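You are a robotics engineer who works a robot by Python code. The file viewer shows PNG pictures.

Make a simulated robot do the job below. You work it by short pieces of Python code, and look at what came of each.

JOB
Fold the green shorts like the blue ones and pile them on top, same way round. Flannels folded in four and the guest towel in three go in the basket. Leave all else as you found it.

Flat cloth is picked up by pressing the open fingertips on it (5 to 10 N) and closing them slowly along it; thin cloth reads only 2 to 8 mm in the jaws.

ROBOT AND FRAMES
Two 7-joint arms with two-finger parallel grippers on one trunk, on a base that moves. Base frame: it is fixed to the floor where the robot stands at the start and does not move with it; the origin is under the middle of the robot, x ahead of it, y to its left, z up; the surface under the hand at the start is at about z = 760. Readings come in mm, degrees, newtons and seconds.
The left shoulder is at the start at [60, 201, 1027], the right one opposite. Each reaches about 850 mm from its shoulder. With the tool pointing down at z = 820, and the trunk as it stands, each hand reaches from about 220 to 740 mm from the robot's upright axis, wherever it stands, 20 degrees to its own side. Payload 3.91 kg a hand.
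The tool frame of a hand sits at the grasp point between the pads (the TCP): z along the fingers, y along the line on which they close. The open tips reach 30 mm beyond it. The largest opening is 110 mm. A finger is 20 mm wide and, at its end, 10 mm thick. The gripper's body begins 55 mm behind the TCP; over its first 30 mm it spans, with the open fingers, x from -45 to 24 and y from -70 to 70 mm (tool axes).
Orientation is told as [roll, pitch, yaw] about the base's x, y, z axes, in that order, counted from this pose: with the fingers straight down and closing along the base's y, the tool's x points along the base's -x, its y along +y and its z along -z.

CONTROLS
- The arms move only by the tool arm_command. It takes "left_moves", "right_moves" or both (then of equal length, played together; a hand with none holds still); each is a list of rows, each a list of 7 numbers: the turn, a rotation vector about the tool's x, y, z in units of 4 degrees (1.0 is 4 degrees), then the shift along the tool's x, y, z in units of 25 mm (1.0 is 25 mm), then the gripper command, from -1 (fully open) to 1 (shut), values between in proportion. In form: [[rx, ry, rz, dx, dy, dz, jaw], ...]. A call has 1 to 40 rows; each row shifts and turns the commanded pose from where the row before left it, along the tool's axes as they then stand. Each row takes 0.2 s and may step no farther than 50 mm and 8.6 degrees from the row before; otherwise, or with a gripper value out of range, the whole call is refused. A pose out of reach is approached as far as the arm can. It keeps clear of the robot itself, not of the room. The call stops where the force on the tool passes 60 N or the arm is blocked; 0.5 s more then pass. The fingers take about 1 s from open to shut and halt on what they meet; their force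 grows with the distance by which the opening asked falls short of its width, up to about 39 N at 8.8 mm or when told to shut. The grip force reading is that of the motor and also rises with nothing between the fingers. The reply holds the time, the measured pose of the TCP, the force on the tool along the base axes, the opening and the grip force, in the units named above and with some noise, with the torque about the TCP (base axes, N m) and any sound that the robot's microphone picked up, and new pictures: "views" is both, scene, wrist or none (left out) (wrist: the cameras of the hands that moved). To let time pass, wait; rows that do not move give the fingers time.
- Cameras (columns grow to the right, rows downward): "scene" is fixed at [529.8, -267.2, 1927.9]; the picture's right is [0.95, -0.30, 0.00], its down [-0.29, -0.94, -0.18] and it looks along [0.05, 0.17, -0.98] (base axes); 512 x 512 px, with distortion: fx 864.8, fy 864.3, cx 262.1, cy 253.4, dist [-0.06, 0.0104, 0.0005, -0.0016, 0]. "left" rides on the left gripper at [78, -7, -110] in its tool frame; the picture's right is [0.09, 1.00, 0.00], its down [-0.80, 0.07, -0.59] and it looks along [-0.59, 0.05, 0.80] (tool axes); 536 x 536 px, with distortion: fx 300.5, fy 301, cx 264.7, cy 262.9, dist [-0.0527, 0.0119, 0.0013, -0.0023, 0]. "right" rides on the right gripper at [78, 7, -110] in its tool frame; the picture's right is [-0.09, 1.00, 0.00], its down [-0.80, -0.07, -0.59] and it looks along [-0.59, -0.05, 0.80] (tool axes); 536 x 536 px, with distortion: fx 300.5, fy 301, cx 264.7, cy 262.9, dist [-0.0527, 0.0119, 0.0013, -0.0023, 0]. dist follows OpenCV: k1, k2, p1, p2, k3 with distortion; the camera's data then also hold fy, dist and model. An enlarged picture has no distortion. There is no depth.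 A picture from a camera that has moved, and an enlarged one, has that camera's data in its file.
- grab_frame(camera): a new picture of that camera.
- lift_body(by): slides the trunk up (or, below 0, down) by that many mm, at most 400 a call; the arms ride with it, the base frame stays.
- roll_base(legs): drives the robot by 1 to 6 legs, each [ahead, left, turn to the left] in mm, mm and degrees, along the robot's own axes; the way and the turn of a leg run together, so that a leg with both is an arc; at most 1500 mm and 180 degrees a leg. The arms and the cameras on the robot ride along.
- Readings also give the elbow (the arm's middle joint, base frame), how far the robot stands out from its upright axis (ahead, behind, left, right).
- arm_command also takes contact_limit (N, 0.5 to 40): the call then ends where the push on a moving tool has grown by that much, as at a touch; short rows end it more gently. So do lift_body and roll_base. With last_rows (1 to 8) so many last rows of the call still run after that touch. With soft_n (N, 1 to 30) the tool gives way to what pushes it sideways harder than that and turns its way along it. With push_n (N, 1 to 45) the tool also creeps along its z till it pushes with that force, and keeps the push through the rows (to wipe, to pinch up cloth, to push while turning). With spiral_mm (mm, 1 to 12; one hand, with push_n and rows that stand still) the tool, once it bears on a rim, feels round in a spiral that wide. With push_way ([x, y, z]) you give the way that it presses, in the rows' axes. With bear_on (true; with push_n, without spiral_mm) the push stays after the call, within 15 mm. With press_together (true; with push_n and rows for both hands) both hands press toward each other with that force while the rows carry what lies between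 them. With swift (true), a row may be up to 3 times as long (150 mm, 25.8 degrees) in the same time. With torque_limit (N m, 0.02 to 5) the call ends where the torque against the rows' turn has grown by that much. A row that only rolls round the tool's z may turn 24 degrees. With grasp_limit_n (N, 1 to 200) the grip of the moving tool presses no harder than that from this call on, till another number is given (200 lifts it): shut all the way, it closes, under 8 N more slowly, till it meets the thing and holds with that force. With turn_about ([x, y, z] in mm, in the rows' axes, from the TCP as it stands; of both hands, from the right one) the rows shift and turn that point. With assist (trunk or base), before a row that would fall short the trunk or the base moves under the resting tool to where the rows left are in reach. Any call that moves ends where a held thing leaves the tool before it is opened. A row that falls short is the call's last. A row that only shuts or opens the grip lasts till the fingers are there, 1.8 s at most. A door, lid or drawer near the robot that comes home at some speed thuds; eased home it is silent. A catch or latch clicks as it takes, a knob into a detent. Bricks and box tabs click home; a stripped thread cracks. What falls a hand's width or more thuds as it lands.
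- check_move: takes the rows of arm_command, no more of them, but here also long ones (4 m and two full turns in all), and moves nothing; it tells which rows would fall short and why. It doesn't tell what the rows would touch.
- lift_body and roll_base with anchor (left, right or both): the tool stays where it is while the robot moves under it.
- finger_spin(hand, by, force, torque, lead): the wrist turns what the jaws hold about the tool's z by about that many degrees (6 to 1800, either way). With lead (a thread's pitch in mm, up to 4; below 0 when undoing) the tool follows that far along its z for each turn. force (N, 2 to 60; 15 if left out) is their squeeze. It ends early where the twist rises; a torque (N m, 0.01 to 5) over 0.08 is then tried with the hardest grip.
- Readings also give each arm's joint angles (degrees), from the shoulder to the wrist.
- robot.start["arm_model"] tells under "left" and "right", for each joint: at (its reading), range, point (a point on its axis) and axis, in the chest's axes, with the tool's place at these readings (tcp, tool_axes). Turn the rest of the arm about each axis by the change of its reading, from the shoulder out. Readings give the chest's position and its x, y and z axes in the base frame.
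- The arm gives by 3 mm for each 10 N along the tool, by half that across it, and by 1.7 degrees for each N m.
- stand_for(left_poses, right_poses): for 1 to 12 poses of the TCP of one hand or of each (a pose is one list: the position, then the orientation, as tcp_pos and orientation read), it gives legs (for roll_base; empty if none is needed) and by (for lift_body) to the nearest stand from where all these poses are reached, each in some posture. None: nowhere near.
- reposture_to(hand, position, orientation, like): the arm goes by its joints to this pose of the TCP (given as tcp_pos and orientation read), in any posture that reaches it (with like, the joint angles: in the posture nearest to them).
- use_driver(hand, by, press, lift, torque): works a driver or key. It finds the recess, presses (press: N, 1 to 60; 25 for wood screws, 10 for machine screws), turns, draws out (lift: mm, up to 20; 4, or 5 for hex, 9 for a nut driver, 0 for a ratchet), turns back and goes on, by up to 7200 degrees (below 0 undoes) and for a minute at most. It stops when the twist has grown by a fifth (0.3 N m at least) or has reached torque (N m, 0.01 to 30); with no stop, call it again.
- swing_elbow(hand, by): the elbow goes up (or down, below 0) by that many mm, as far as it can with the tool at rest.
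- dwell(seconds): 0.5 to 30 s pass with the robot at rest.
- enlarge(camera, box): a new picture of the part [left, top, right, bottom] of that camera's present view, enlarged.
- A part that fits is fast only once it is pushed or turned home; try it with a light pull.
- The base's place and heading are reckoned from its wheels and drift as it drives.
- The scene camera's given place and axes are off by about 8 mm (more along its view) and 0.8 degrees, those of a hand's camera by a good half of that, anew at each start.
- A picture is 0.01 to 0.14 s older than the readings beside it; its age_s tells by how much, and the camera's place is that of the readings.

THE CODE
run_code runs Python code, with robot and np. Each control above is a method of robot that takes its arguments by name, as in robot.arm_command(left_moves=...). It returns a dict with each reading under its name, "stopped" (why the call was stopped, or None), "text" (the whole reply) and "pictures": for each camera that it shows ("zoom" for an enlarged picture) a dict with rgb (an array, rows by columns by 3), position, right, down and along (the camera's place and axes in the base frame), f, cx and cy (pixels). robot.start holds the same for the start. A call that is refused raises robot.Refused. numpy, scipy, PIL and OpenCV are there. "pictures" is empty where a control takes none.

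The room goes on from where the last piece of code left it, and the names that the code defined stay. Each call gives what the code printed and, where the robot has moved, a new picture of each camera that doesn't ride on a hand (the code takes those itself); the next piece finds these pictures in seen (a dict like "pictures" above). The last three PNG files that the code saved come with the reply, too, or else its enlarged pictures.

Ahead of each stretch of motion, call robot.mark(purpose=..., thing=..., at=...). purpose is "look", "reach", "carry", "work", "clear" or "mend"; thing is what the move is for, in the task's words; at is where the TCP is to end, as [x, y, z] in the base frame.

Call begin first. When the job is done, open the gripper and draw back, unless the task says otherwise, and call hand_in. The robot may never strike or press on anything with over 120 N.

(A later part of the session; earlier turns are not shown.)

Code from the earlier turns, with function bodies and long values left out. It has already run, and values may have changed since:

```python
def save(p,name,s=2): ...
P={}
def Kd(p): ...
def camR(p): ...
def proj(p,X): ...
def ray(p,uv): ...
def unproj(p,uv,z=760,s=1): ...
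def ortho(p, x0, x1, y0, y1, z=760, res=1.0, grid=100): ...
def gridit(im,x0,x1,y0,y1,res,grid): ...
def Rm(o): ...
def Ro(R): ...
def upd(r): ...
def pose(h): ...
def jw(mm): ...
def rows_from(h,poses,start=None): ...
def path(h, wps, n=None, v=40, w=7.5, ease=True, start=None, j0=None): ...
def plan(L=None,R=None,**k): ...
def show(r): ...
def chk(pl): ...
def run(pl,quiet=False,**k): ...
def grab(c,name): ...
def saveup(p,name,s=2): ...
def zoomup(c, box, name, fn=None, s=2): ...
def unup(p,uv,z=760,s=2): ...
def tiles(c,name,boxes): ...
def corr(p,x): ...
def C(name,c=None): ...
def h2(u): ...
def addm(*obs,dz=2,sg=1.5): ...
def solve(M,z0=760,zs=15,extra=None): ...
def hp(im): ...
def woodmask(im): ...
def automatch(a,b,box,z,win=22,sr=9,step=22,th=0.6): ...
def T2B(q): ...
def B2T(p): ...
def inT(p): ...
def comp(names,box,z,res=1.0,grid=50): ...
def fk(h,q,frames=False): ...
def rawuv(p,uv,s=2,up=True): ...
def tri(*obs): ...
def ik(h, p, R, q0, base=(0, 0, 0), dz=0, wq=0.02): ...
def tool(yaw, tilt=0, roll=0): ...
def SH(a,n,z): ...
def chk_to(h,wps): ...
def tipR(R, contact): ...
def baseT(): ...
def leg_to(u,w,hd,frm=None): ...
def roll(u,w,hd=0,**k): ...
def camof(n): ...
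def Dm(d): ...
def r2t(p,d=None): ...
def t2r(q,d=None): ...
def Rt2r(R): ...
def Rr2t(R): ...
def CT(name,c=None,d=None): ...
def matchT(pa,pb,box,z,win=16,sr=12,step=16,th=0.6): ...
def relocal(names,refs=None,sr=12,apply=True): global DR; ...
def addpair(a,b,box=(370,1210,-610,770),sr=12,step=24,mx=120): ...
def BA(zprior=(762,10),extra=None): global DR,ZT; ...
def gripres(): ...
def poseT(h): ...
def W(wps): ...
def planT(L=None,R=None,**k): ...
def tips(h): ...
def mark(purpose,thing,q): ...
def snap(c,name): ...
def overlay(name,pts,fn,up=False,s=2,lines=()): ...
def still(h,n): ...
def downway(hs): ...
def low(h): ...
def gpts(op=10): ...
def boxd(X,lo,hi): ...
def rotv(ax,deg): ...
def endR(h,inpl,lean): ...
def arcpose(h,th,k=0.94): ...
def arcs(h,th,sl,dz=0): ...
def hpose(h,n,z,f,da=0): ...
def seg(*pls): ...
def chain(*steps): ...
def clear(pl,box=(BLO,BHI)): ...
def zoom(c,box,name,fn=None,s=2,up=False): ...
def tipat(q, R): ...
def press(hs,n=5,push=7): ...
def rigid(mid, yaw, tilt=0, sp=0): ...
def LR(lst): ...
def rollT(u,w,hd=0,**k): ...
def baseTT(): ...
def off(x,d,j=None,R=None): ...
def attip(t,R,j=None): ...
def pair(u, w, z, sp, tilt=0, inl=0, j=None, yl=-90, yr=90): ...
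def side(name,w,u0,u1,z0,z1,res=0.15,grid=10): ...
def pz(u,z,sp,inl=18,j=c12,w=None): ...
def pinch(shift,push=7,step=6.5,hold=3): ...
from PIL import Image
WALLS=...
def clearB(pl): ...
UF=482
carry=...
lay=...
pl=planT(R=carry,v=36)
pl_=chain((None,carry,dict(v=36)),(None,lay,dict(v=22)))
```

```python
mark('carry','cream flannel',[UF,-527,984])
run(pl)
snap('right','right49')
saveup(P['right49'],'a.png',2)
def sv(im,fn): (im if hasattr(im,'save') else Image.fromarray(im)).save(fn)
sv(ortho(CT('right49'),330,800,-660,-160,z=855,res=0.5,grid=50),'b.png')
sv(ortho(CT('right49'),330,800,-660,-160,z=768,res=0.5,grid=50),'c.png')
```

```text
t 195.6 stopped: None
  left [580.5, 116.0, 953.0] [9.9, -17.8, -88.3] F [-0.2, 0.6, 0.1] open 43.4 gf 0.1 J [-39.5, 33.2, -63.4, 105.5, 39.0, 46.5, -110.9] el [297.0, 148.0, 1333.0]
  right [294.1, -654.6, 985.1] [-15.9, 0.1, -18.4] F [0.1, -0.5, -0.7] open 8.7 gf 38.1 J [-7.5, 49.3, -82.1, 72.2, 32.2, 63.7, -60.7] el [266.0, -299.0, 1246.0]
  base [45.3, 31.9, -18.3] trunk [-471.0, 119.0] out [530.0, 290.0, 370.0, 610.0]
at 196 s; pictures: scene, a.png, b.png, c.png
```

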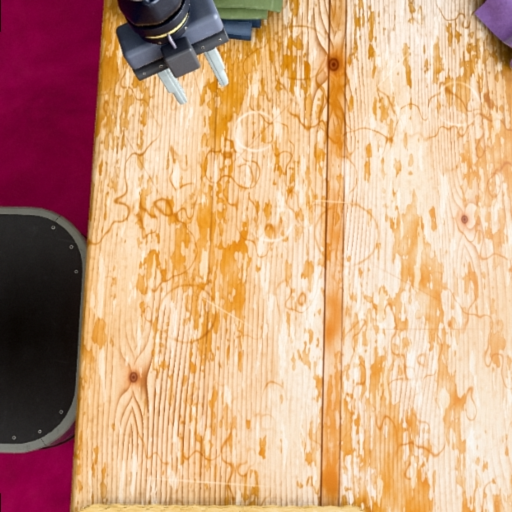

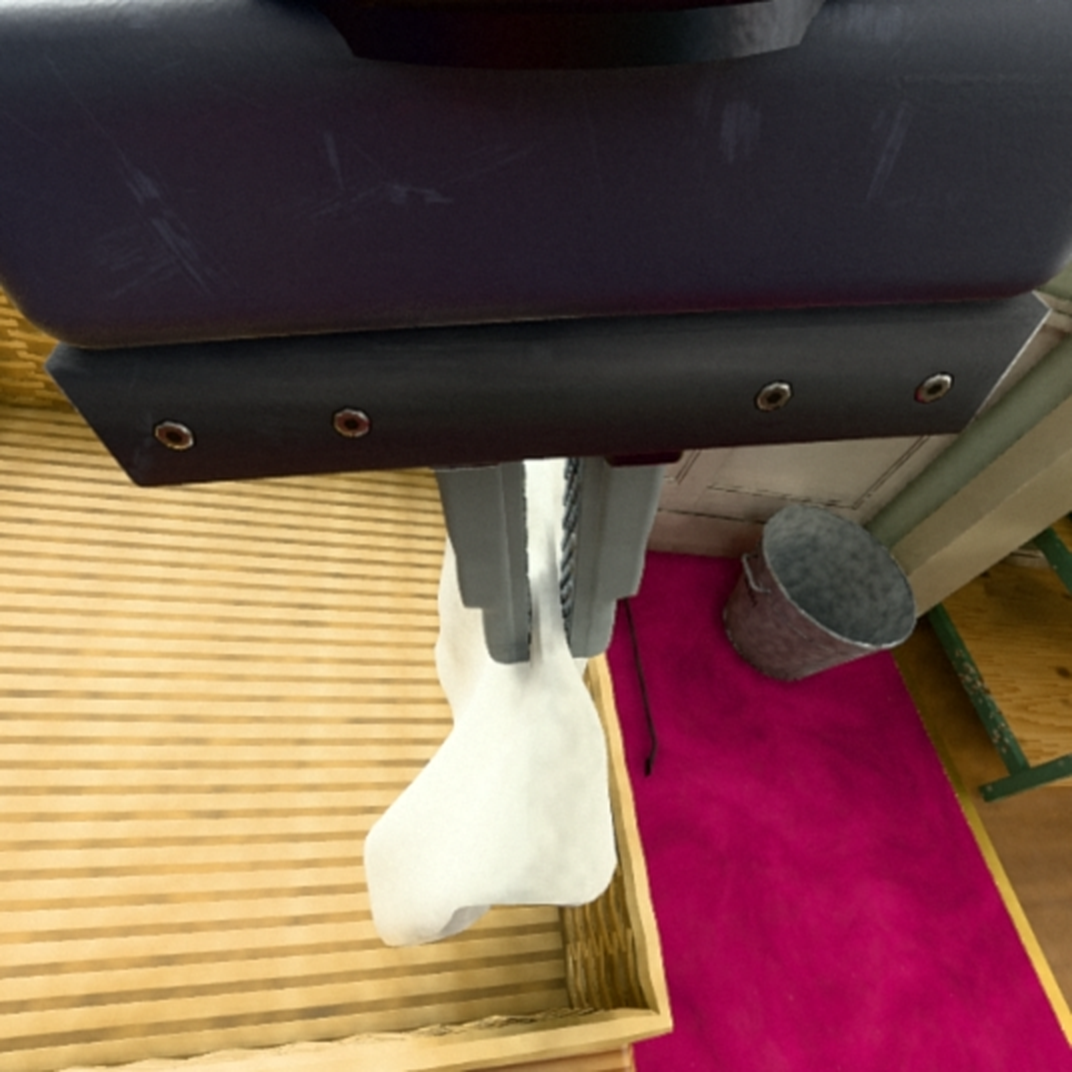

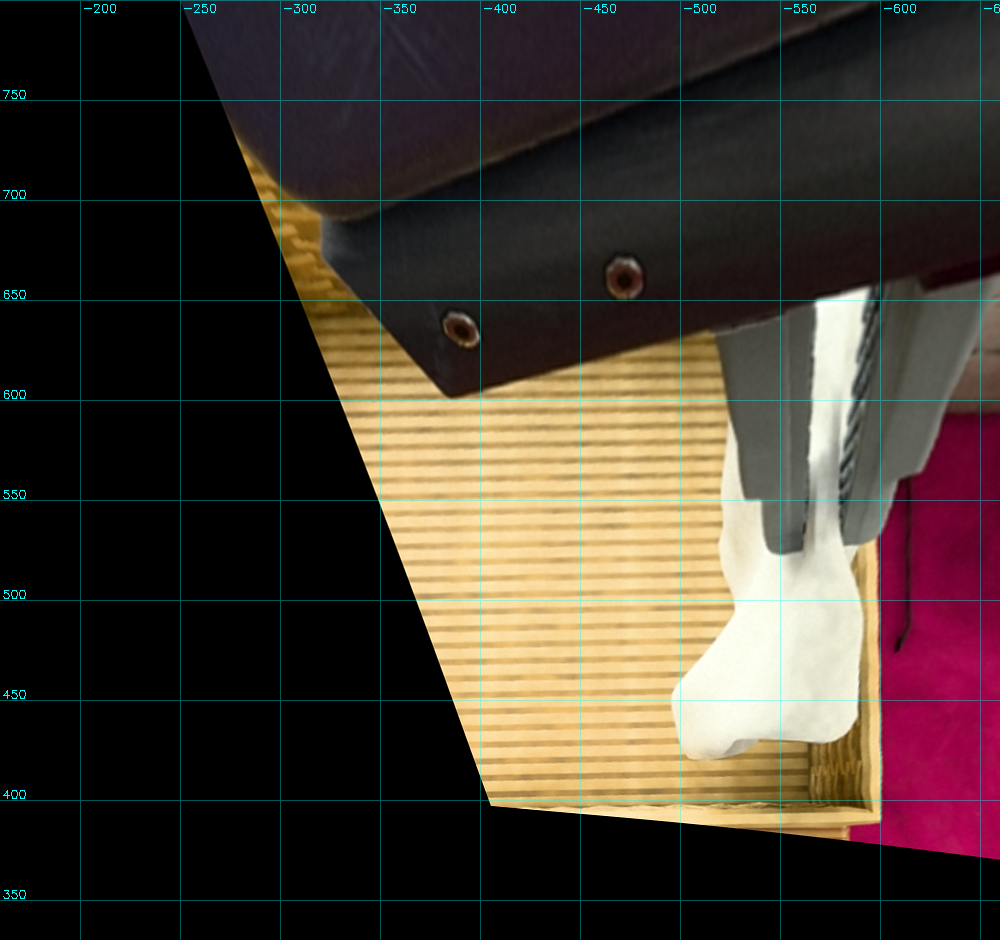

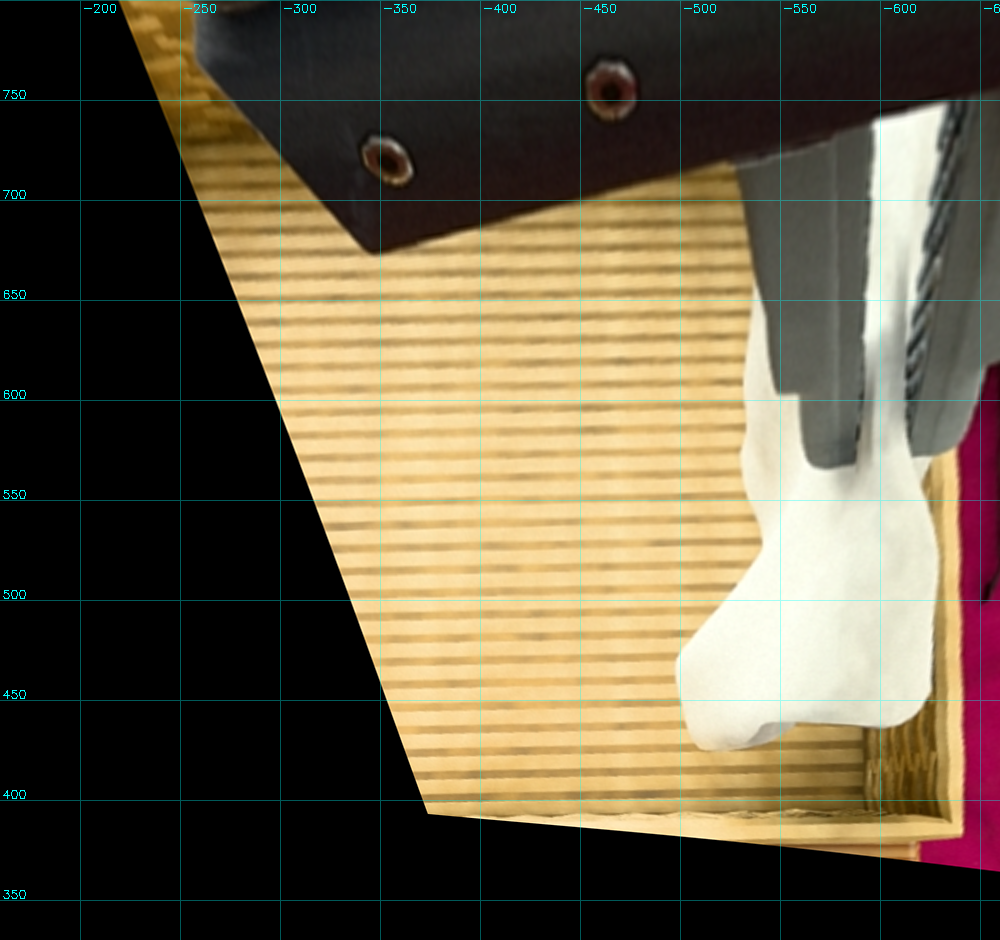

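```python
WALLS={'near':([383,-602,760],[399,-210,857]),'far':([726,-602,760],[745,-210,857]),'left':([383,-229,760],[745,-210,857]),'right':([383,-602,760],[745,-588,857])}
lay=[attip([UF,-562,912],tool(0,0,-24)),attip([UF,-535,880],tool(0,0,-31)),attip([UF,-490,838],tool(0,0,-37)),attip([UF,-447,806],tool(0,0,-40)),attip([UF,-417,793],tool(0,0,-40))]
pl=planT(R=lay,v=20); clearB(pl); print(chk(pl)['text'][:200])
mark('carry','cream flannel',[UF,-398,816])
run(pl,contact_limit=None) if False else run(pl)
snap('right','right50')
saveup(P['right50'],'a.png',2)
sv(ortho(CT('right50'),380,640,-620,-340,z=778,res=0.3,grid=50),'b.png')
```

```text
right 14 rows {'near': 15, 'far': 199, 'left': 47, 'right': 52} min z 788.1
every row is in reach
every row is in reach
t 200.8 stopped: None
  left [580.7, 116.6, 952.8] [9.9, -17.9, -88.3] F [-0.1, 0.2, 0.2] open 43.4 gf 0.0 J [-39.5, 33.2, -63.4, 105.5, 39.0, 46.5, -110.9] el [297.0, 148.0, 1333.0]
  right [331.3, -532.6, 814.7] [-40.3, -0.3, -18.4] F [0.2, -0.8, -0.4] open 8.3 gf 37.0 J [-29.2, 81.9, -79.5, 102.5, 44.1, 24.2, -43.0] el [359.0, -138.0, 1128.0]
  base [45.3, 31.9, -18.3] trunk [-471.0, 119.0] out [530.0, 290.0, 370.0, 480.0]
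at 201 s; pictures: scene, a.png, b.png
```

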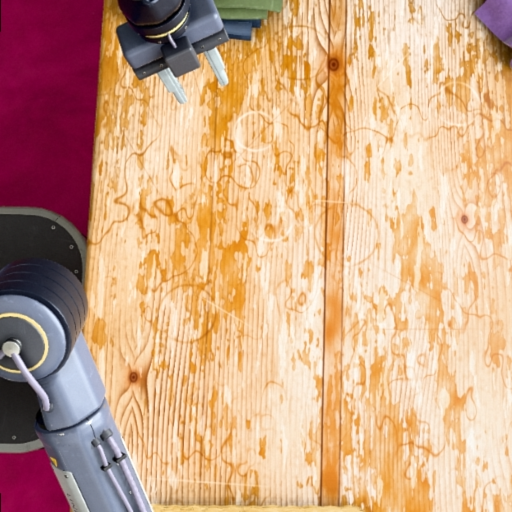

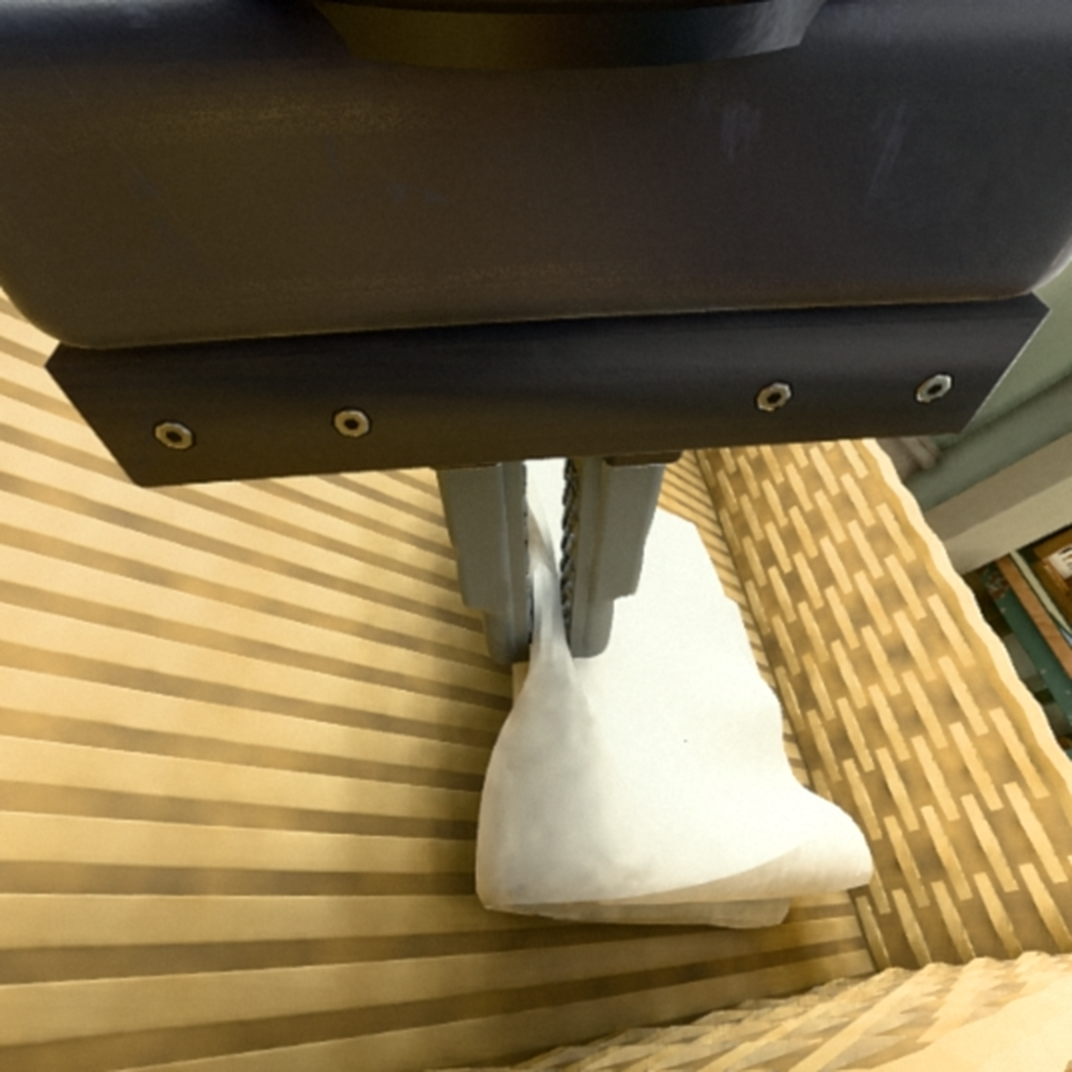

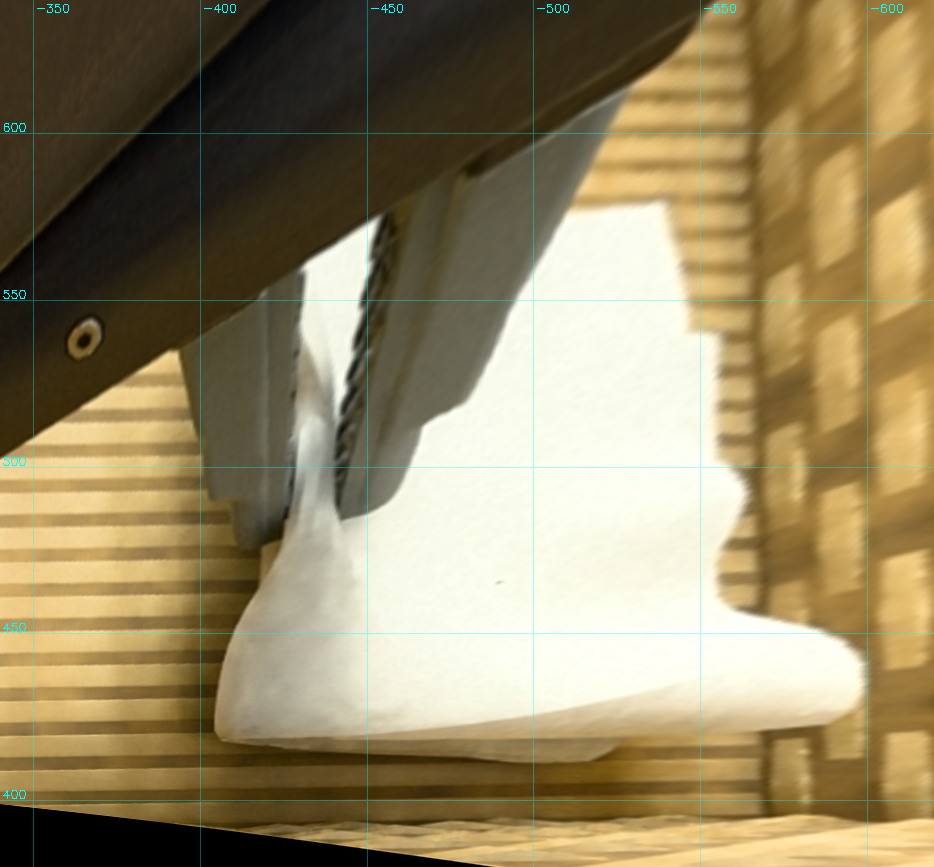

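```python
a=[attip([UF,-415,792],tool(0,0,-40),jw(28))]
b=[attip([UF,-396,815],tool(0,0,-38),jw(32)),attip([UF+5,-405,865],tool(0,0,-20),jw(40)),attip([UF+15,-430,905],tool(0,0,-6),jw(60))]
pl=chain((None,a,dict(n=3)),(None,b,dict(v=26))); clearB(pl); print(chk(pl)['text'][:200])
mark('clear','cream flannel',[UF+15,-427,935])
run(pl)
snap('right','right51')
saveup(P['right51'],'a.png',2)
sv(ortho(CT('right51'),380,640,-620,-340,z=780,res=0.3,grid=50),'b.png')
```

```text
right 10 rows {'near': 13, 'far': 199, 'left': 45, 'right': 130} min z 778.1
every row is in reach
every row is in reach
t 203.4 stopped: None
  left [580.5, 116.2, 953.0] [9.9, -17.8, -88.3] F [0.0, 0.1, 0.3] open 43.4 gf 0.0 J [-39.6, 33.2, -63.5, 105.4, 38.9, 46.6, -110.8] el [296.0, 148.0, 1333.0]
  right [337.5, -565.0, 934.8] [-5.8, 0.1, -18.7] F [0.3, -0.2, -0.6] open 60.4 gf 0.0 J [-15.9, 51.6, -79.1, 82.5, 37.0, 63.8, -57.5] el [279.0, -261.0, 1249.0]
  base [45.3, 32.0, -18.3] trunk [-471.0, 119.0] out [530.0, 290.0, 370.0, 530.0]
at 203 s; pictures: scene, a.png, b.png
```

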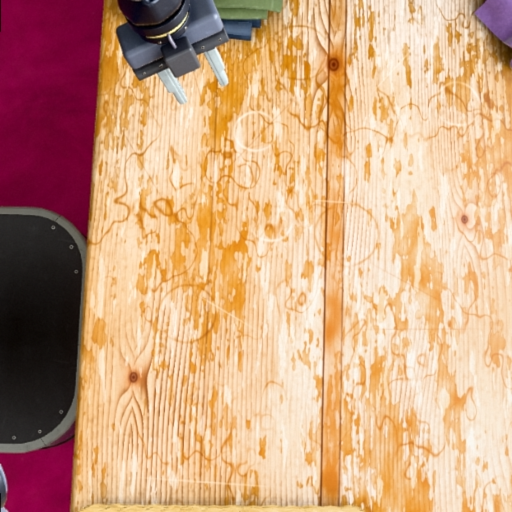

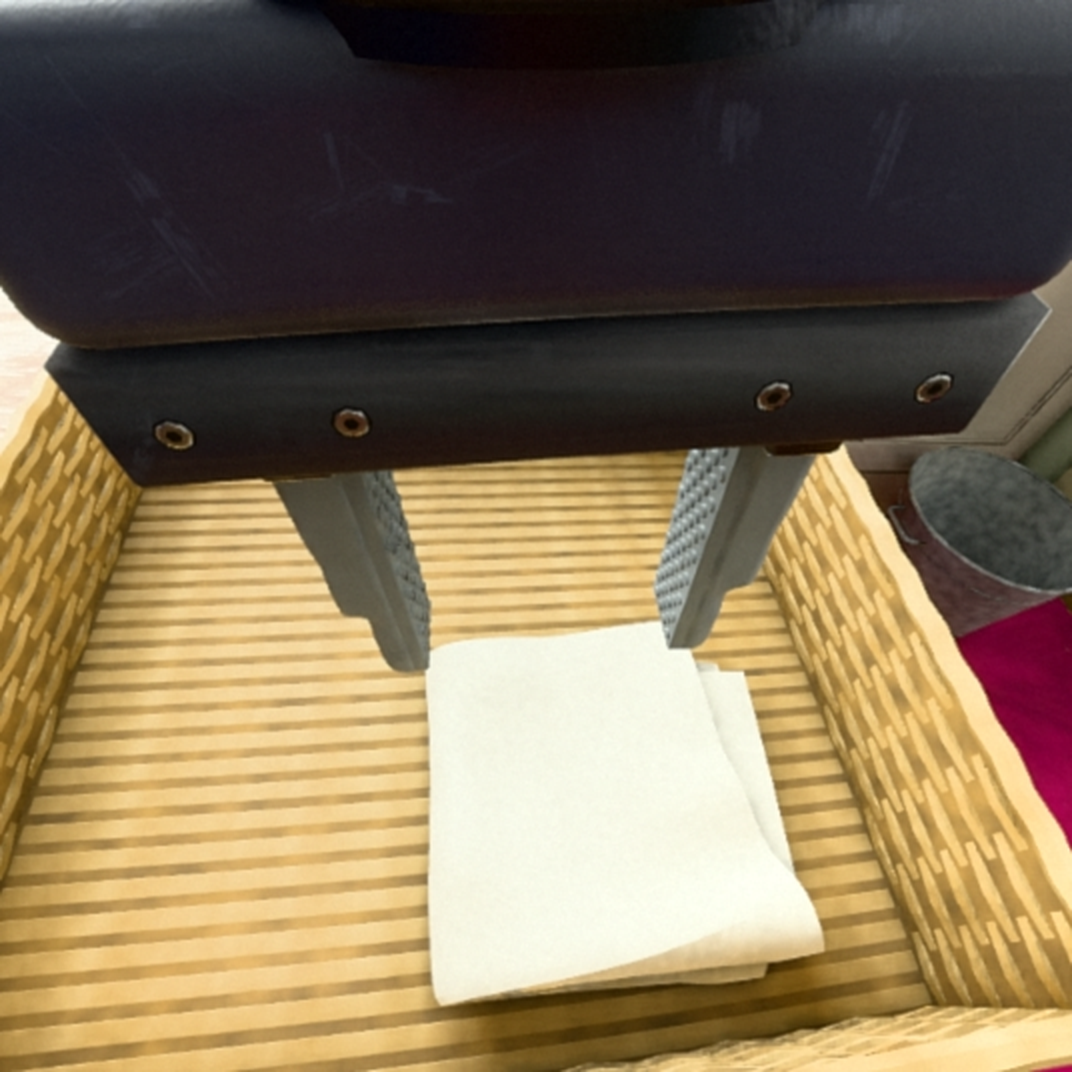

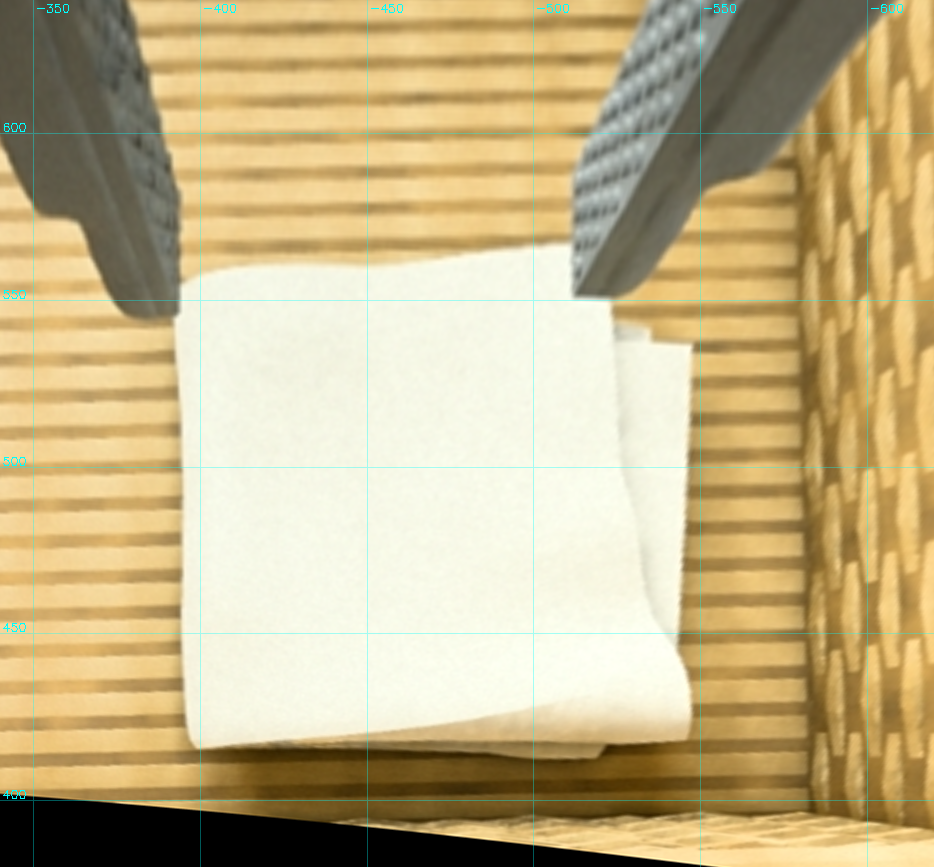

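```python
zoomup('right',[400,590,850,1040],'zr51',fn='a.png')
zoomup('right',[620,800,850,1030],'zr51b',fn='b.png')
zoomup('right',[600,590,800,790],'zr51c',fn='c.png')
```

```text
at 203 s; pictures: a.png, b.png, c.png
```

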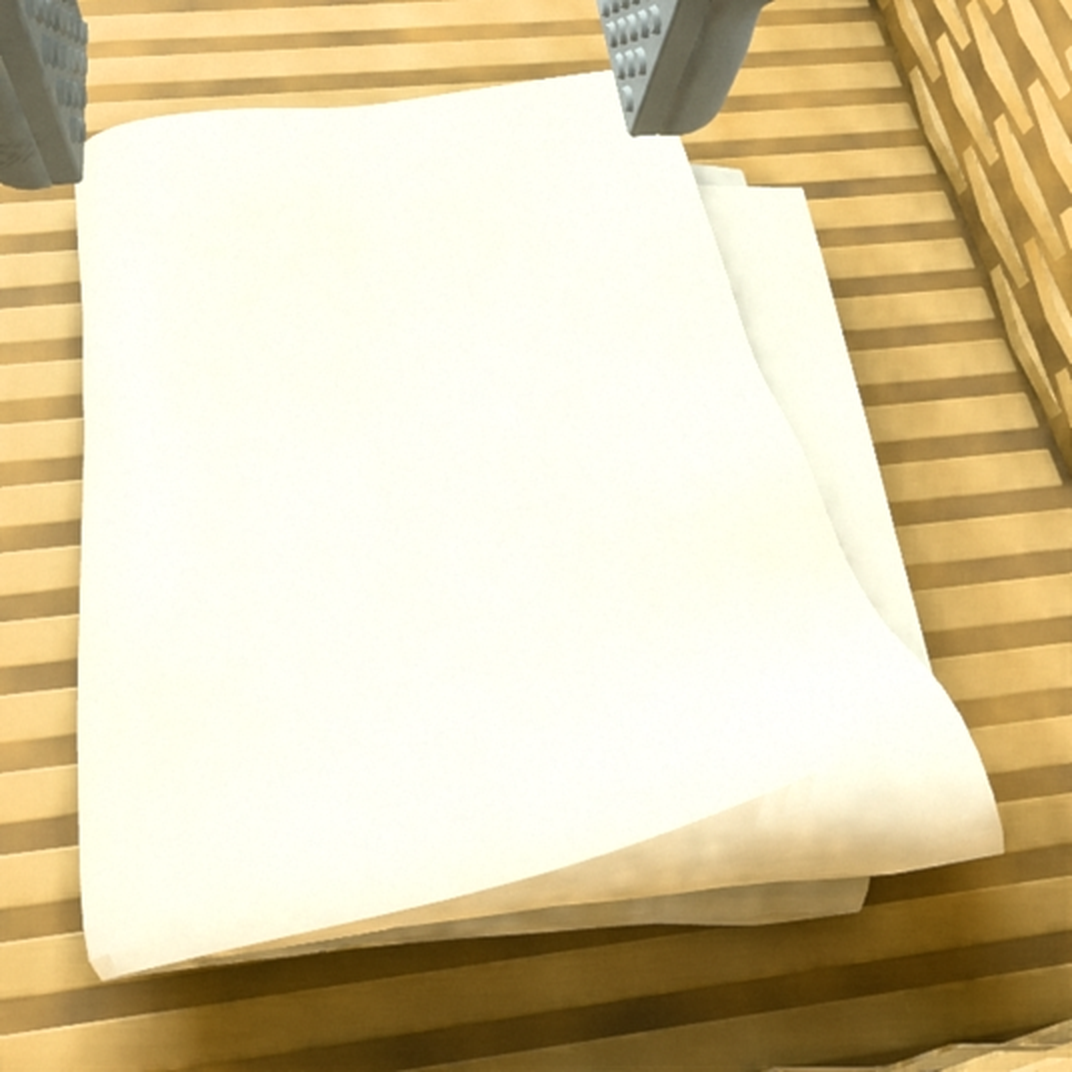

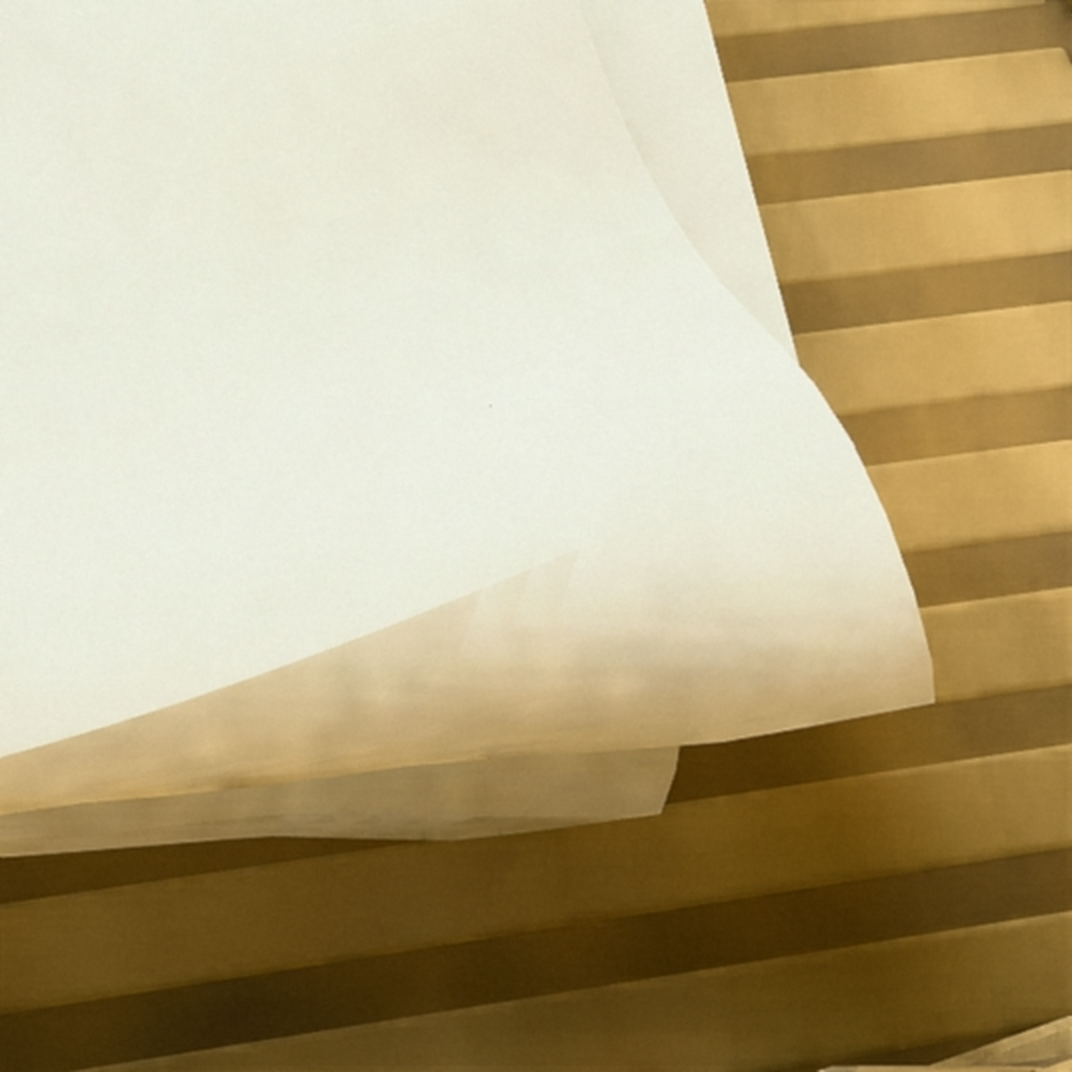

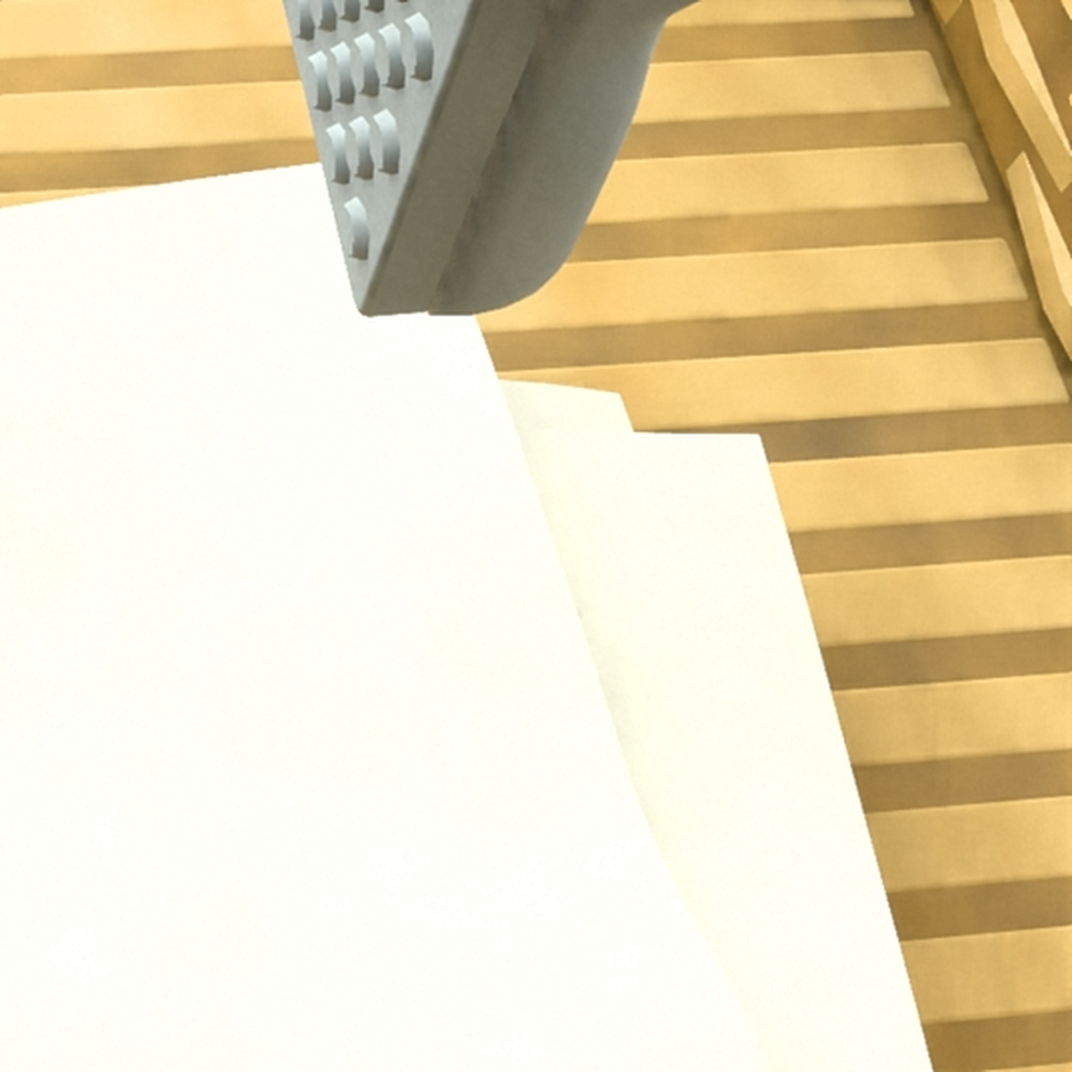

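```python
A=CT('right50'); B=CT('right51')
def T2(a,ua,b,ub): return tri((a,rawuv(a,ua,2,True)),(b,rawuv(b,ub,2,True)))
for nm,ua,ub in[('curl',(872,880),(823,950)),('bot near',(782,925),(765,979)),('bot far',(737,603),(742,672))]:
    print(nm,T2(A,ua,B,ub))
for z in(776,780,784,790): print(z,unup(A,(693,524),z))
```

```text
curl (array([ 419.1, -533.5,  803.1]), [0.4, 0.4])
bot near (array([ 411.6, -520.9,  776.1]), [0.1, 0.1])
bot far (array([ 534.4, -545.5,  783.1]), [0.6, 0.6])
776 [[ 582.  -541.9  776. ]]
780 [[ 575.9 -534.4  780. ]]
784 [[ 569.8 -527.   784. ]]
790 [[ 560.7 -515.8  790. ]]
at 203 s; pictures: none, as the robot has not moved
```

```python
Rp=tool(0,-8,0)
w=[attip([450,-505,845],tool(0,-5,0),jw(22)),attip([436,-512,808],Rp,jw(16)),attip([426,-512,787],Rp,jw(16))]
pl=planT(R=w,v=20); clearB(pl); print(chk(pl)['text'][:200])
mark('work','cream flannel',[430,-512,815])
run(pl)
snap('right','right52')
r=upd(robot.arm_command(right_moves=still('right',4),push_n=5,push_way=downway(['right']))); show(r); print(tips('right'),low('right'))
snap('right','right53')
saveup(P['right52'],'a.png',2); saveup(P['right53'],'b.png',2)
```

```text
right 10 rows {'near': 17, 'far': 224, 'left': 177, 'right': 22} min z 787.6
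every row is in reach
every row is in reach
t 205.8 stopped: None
  left [580.4, 116.0, 953.0] [9.9, -17.8, -88.3] F [-0.2, 0.4, 0.2] open 43.4 gf 0.0 J [-39.5, 33.2, -63.4, 105.5, 39.0, 46.5, -110.9] el [297.0, 148.0, 1333.0]
  right [246.7, -623.8, 817.4] [0.1, 7.6, -18.3] F [1.1, -0.4, 1.2] open 16.0 gf 0.1 J [8.6, 59.3, -68.5, 76.6, 40.8, 62.3, -69.7] el [280.0, -362.0, 1175.0]
  base [45.3, 31.9, -18.3] trunk [-471.0, 119.0] out [530.0, 290.0, 370.0, 620.0]
t 206.8 stopped: None
  left [580.4, 116.1, 953.0] [9.9, -17.8, -88.3] F [0.0, 0.5, 0.2] open 43.4 gf 0.1 J [-39.5, 33.2, -63.4, 105.5, 39.0, 46.5, -110.9] el [297.0, 148.0, 1333.0]
  right [246.8, -623.6, 815.4] [0.1, 7.6, -18.3] F [1.1, -0.2, 2.2] open 16.0 gf 0.1 J [8.7, 59.4, -68.3, 76.6, 40.8, 62.1, -69.7] el [280.0, -363.0, 1174.0]
  base [45.3, 31.9, -18.3] trunk [-471.0, 119.0] out [530.0, 290.0, 370.0, 620.0]
[ 426.4 -512.2  785.7] 784.6055279616135
at 207 s; pictures: scene, a.png, b.png
```

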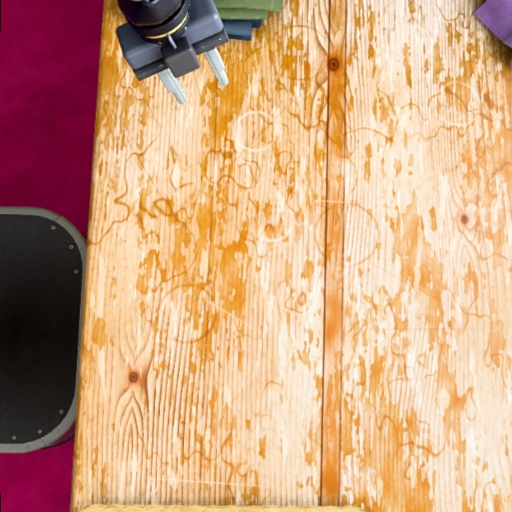

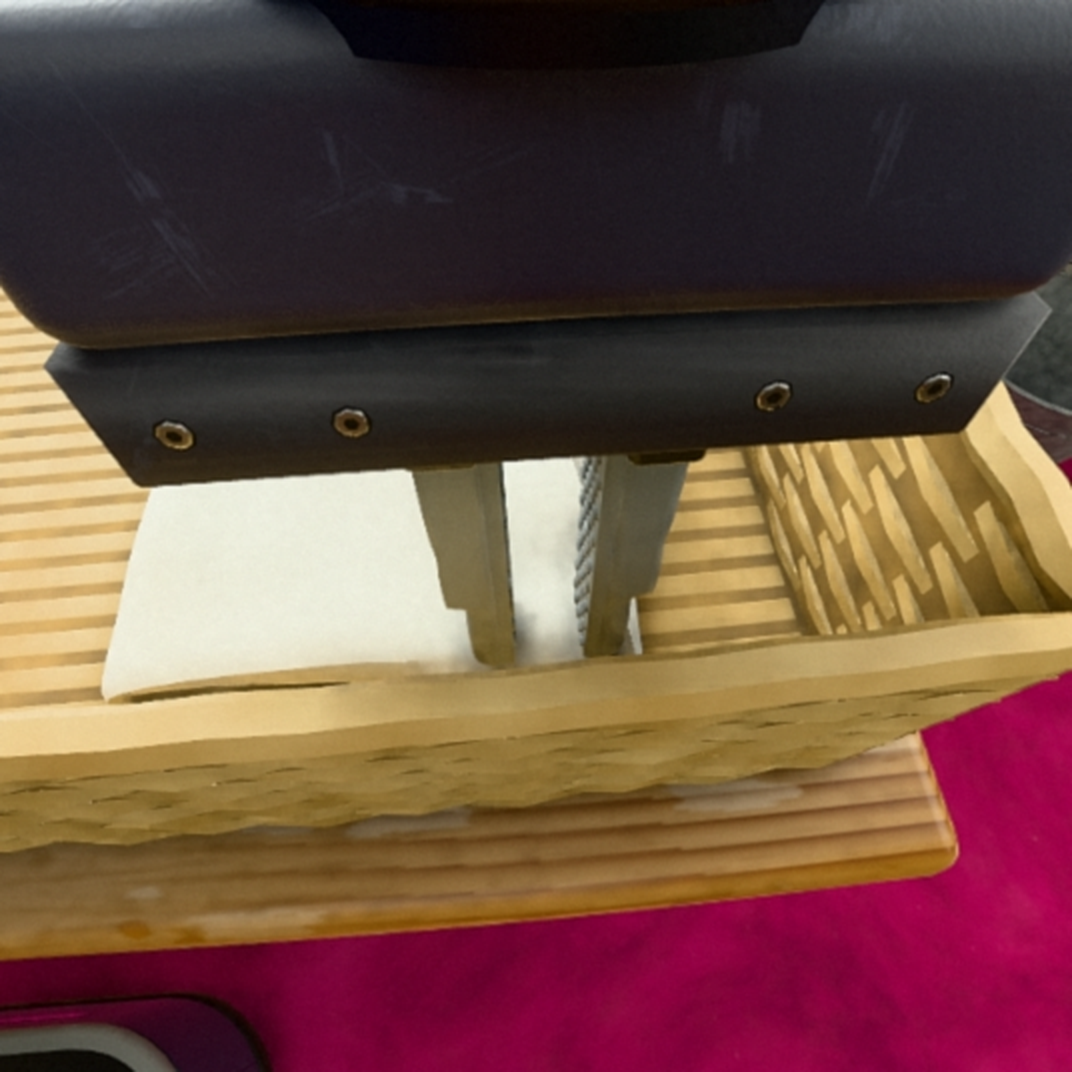

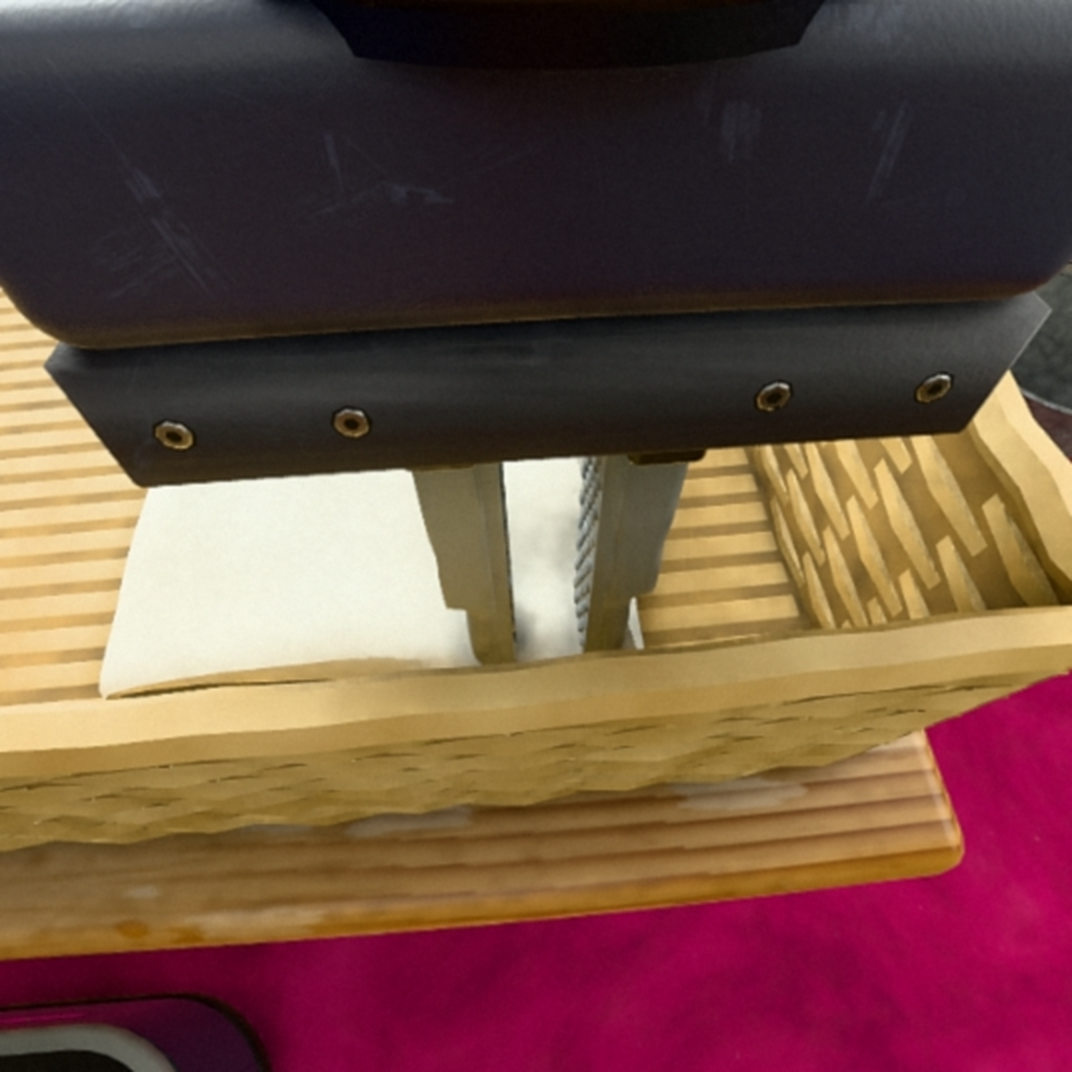

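```python
w=[attip([428,-512,815],Rp,jw(16)),attip([455,-495,870],tool(0,-4,0),jw(40)),attip([500,-455,915],tool(0,0,0),jw(70))]
pl=planT(R=w,v=28); clearB(pl)
mark('clear','cream flannel',[500,-455,945])
run(pl)
snap('right','right54')
zoomup('right',[340,590,820,1060],'zr54',fn='a.png')
sv(ortho(CT('right54'),380,640,-620,-340,z=782,res=0.3,grid=50),'b.png')
```

```text
right 7 rows {'near': 18, 'far': 224, 'left': 191, 'right': 28} min z 799.2
t 208.8 stopped: None
  left [580.5, 116.0, 953.0] [9.9, -17.8, -88.3] F [-0.1, 0.8, 0.2] open 43.4 gf 0.1 J [-39.4, 33.2, -63.3, 105.5, 39.0, 46.5, -111.0] el [297.0, 148.0, 1334.0]
  right [332.0, -591.4, 943.5] [-0.1, 0.3, -18.6] F [0.3, -0.3, -0.3] open 69.5 gf 0.1 J [-6.9, 49.5, -74.3, 73.9, 36.7, 71.6, -58.7] el [266.0, -301.0, 1244.0]
  base [45.3, 31.9, -18.3] trunk [-471.0, 119.0] out [530.0, 290.0, 370.0, 560.0]
at 209 s; pictures: scene, a.png, b.png
```

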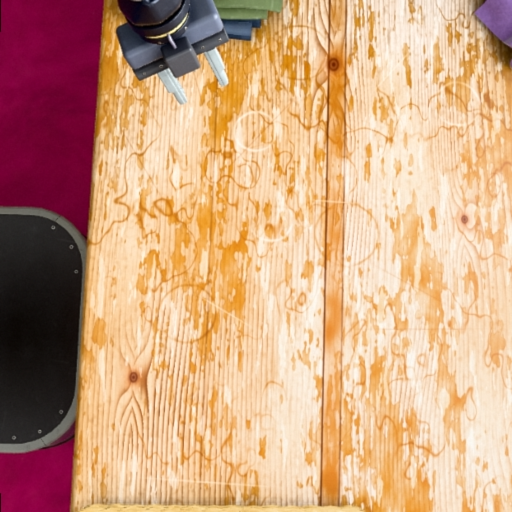

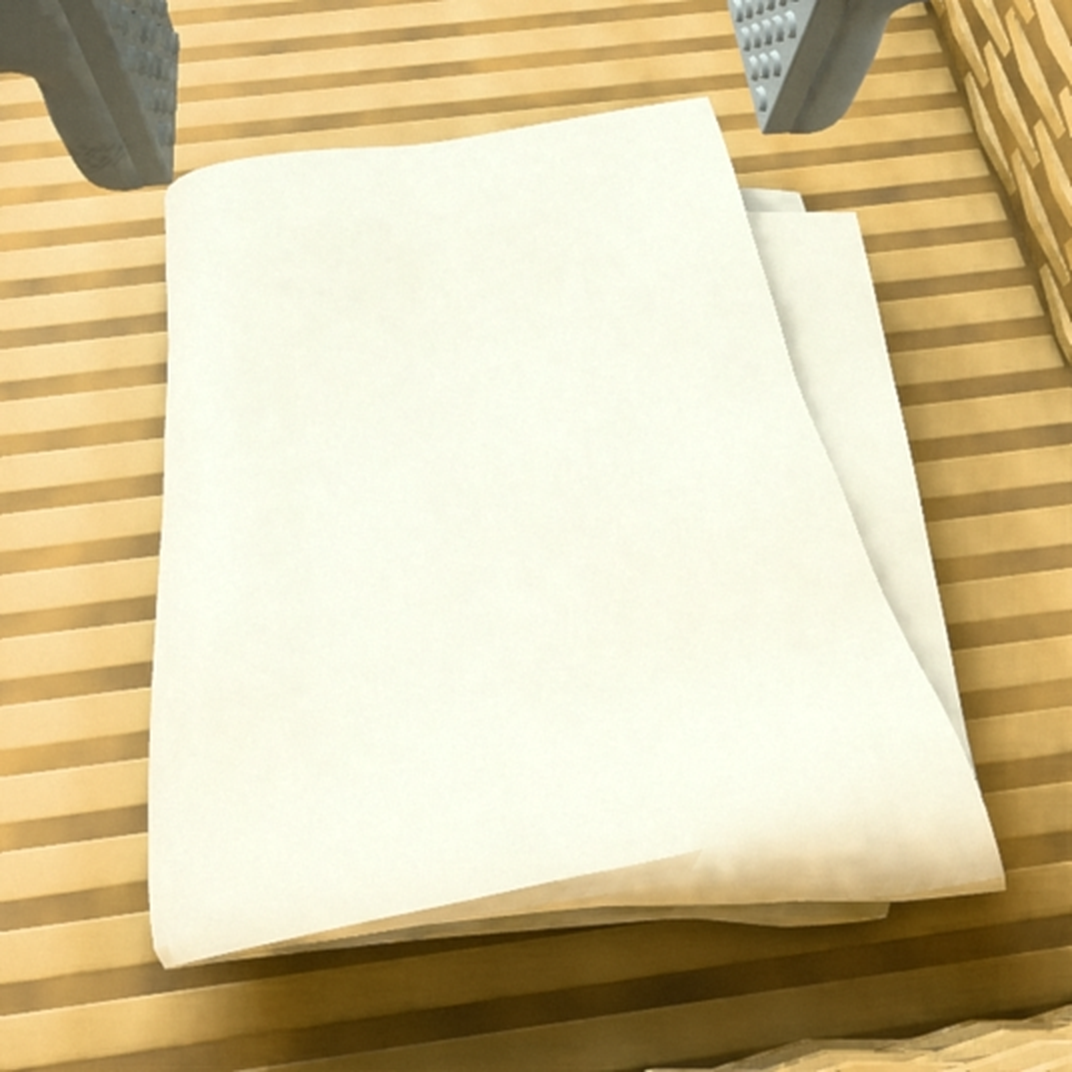

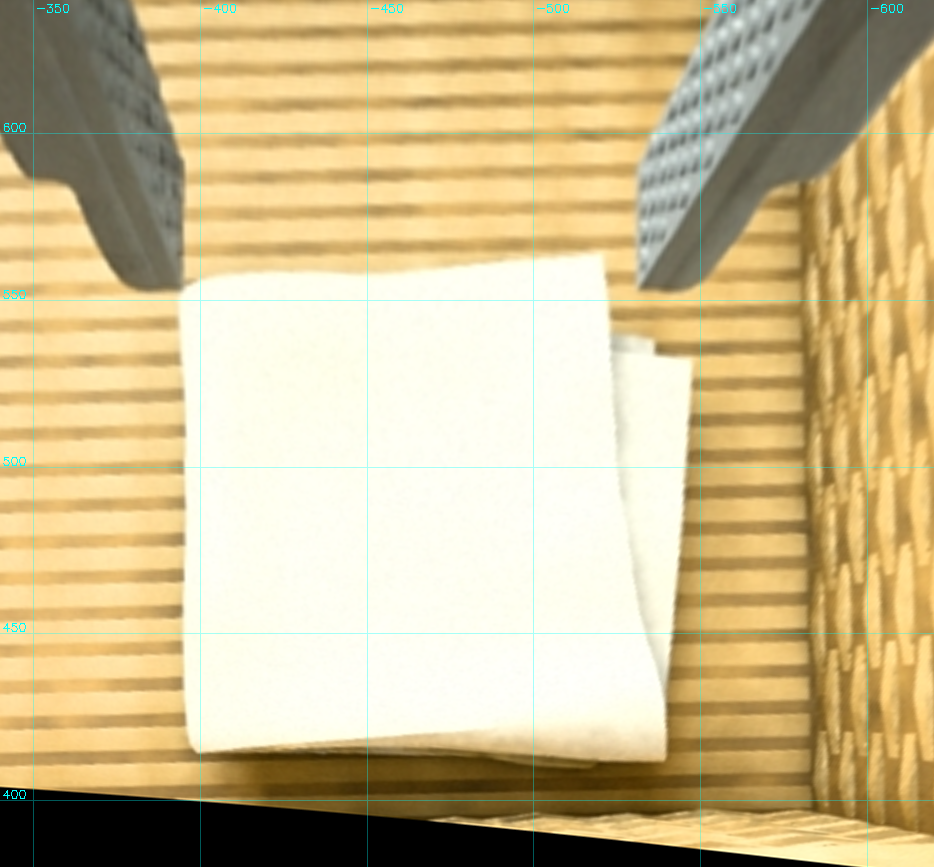

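```python
for k in ['zl_pu2','z_fl']:
    print(k,P[k]['rgb'].shape,np.round(CT(k)['position']))
saveup(P['zl_pu2'],'a.png',2); 
sv(ortho(CT('zl_pu2'),840,1160,300,660,z=775,res=0.35,grid=50),'b.png')
sv(ortho(CT('z_fl'),840,1160,300,660,z=775,res=0.35,grid=50),'c.png')
```

```text
zl_pu2 (536, 536, 3) [ 573.  491. 1280.]
z_fl (536, 536, 3) [ 288.  438. 1280.]
at 209 s; pictures: a.png, b.png, c.png
```

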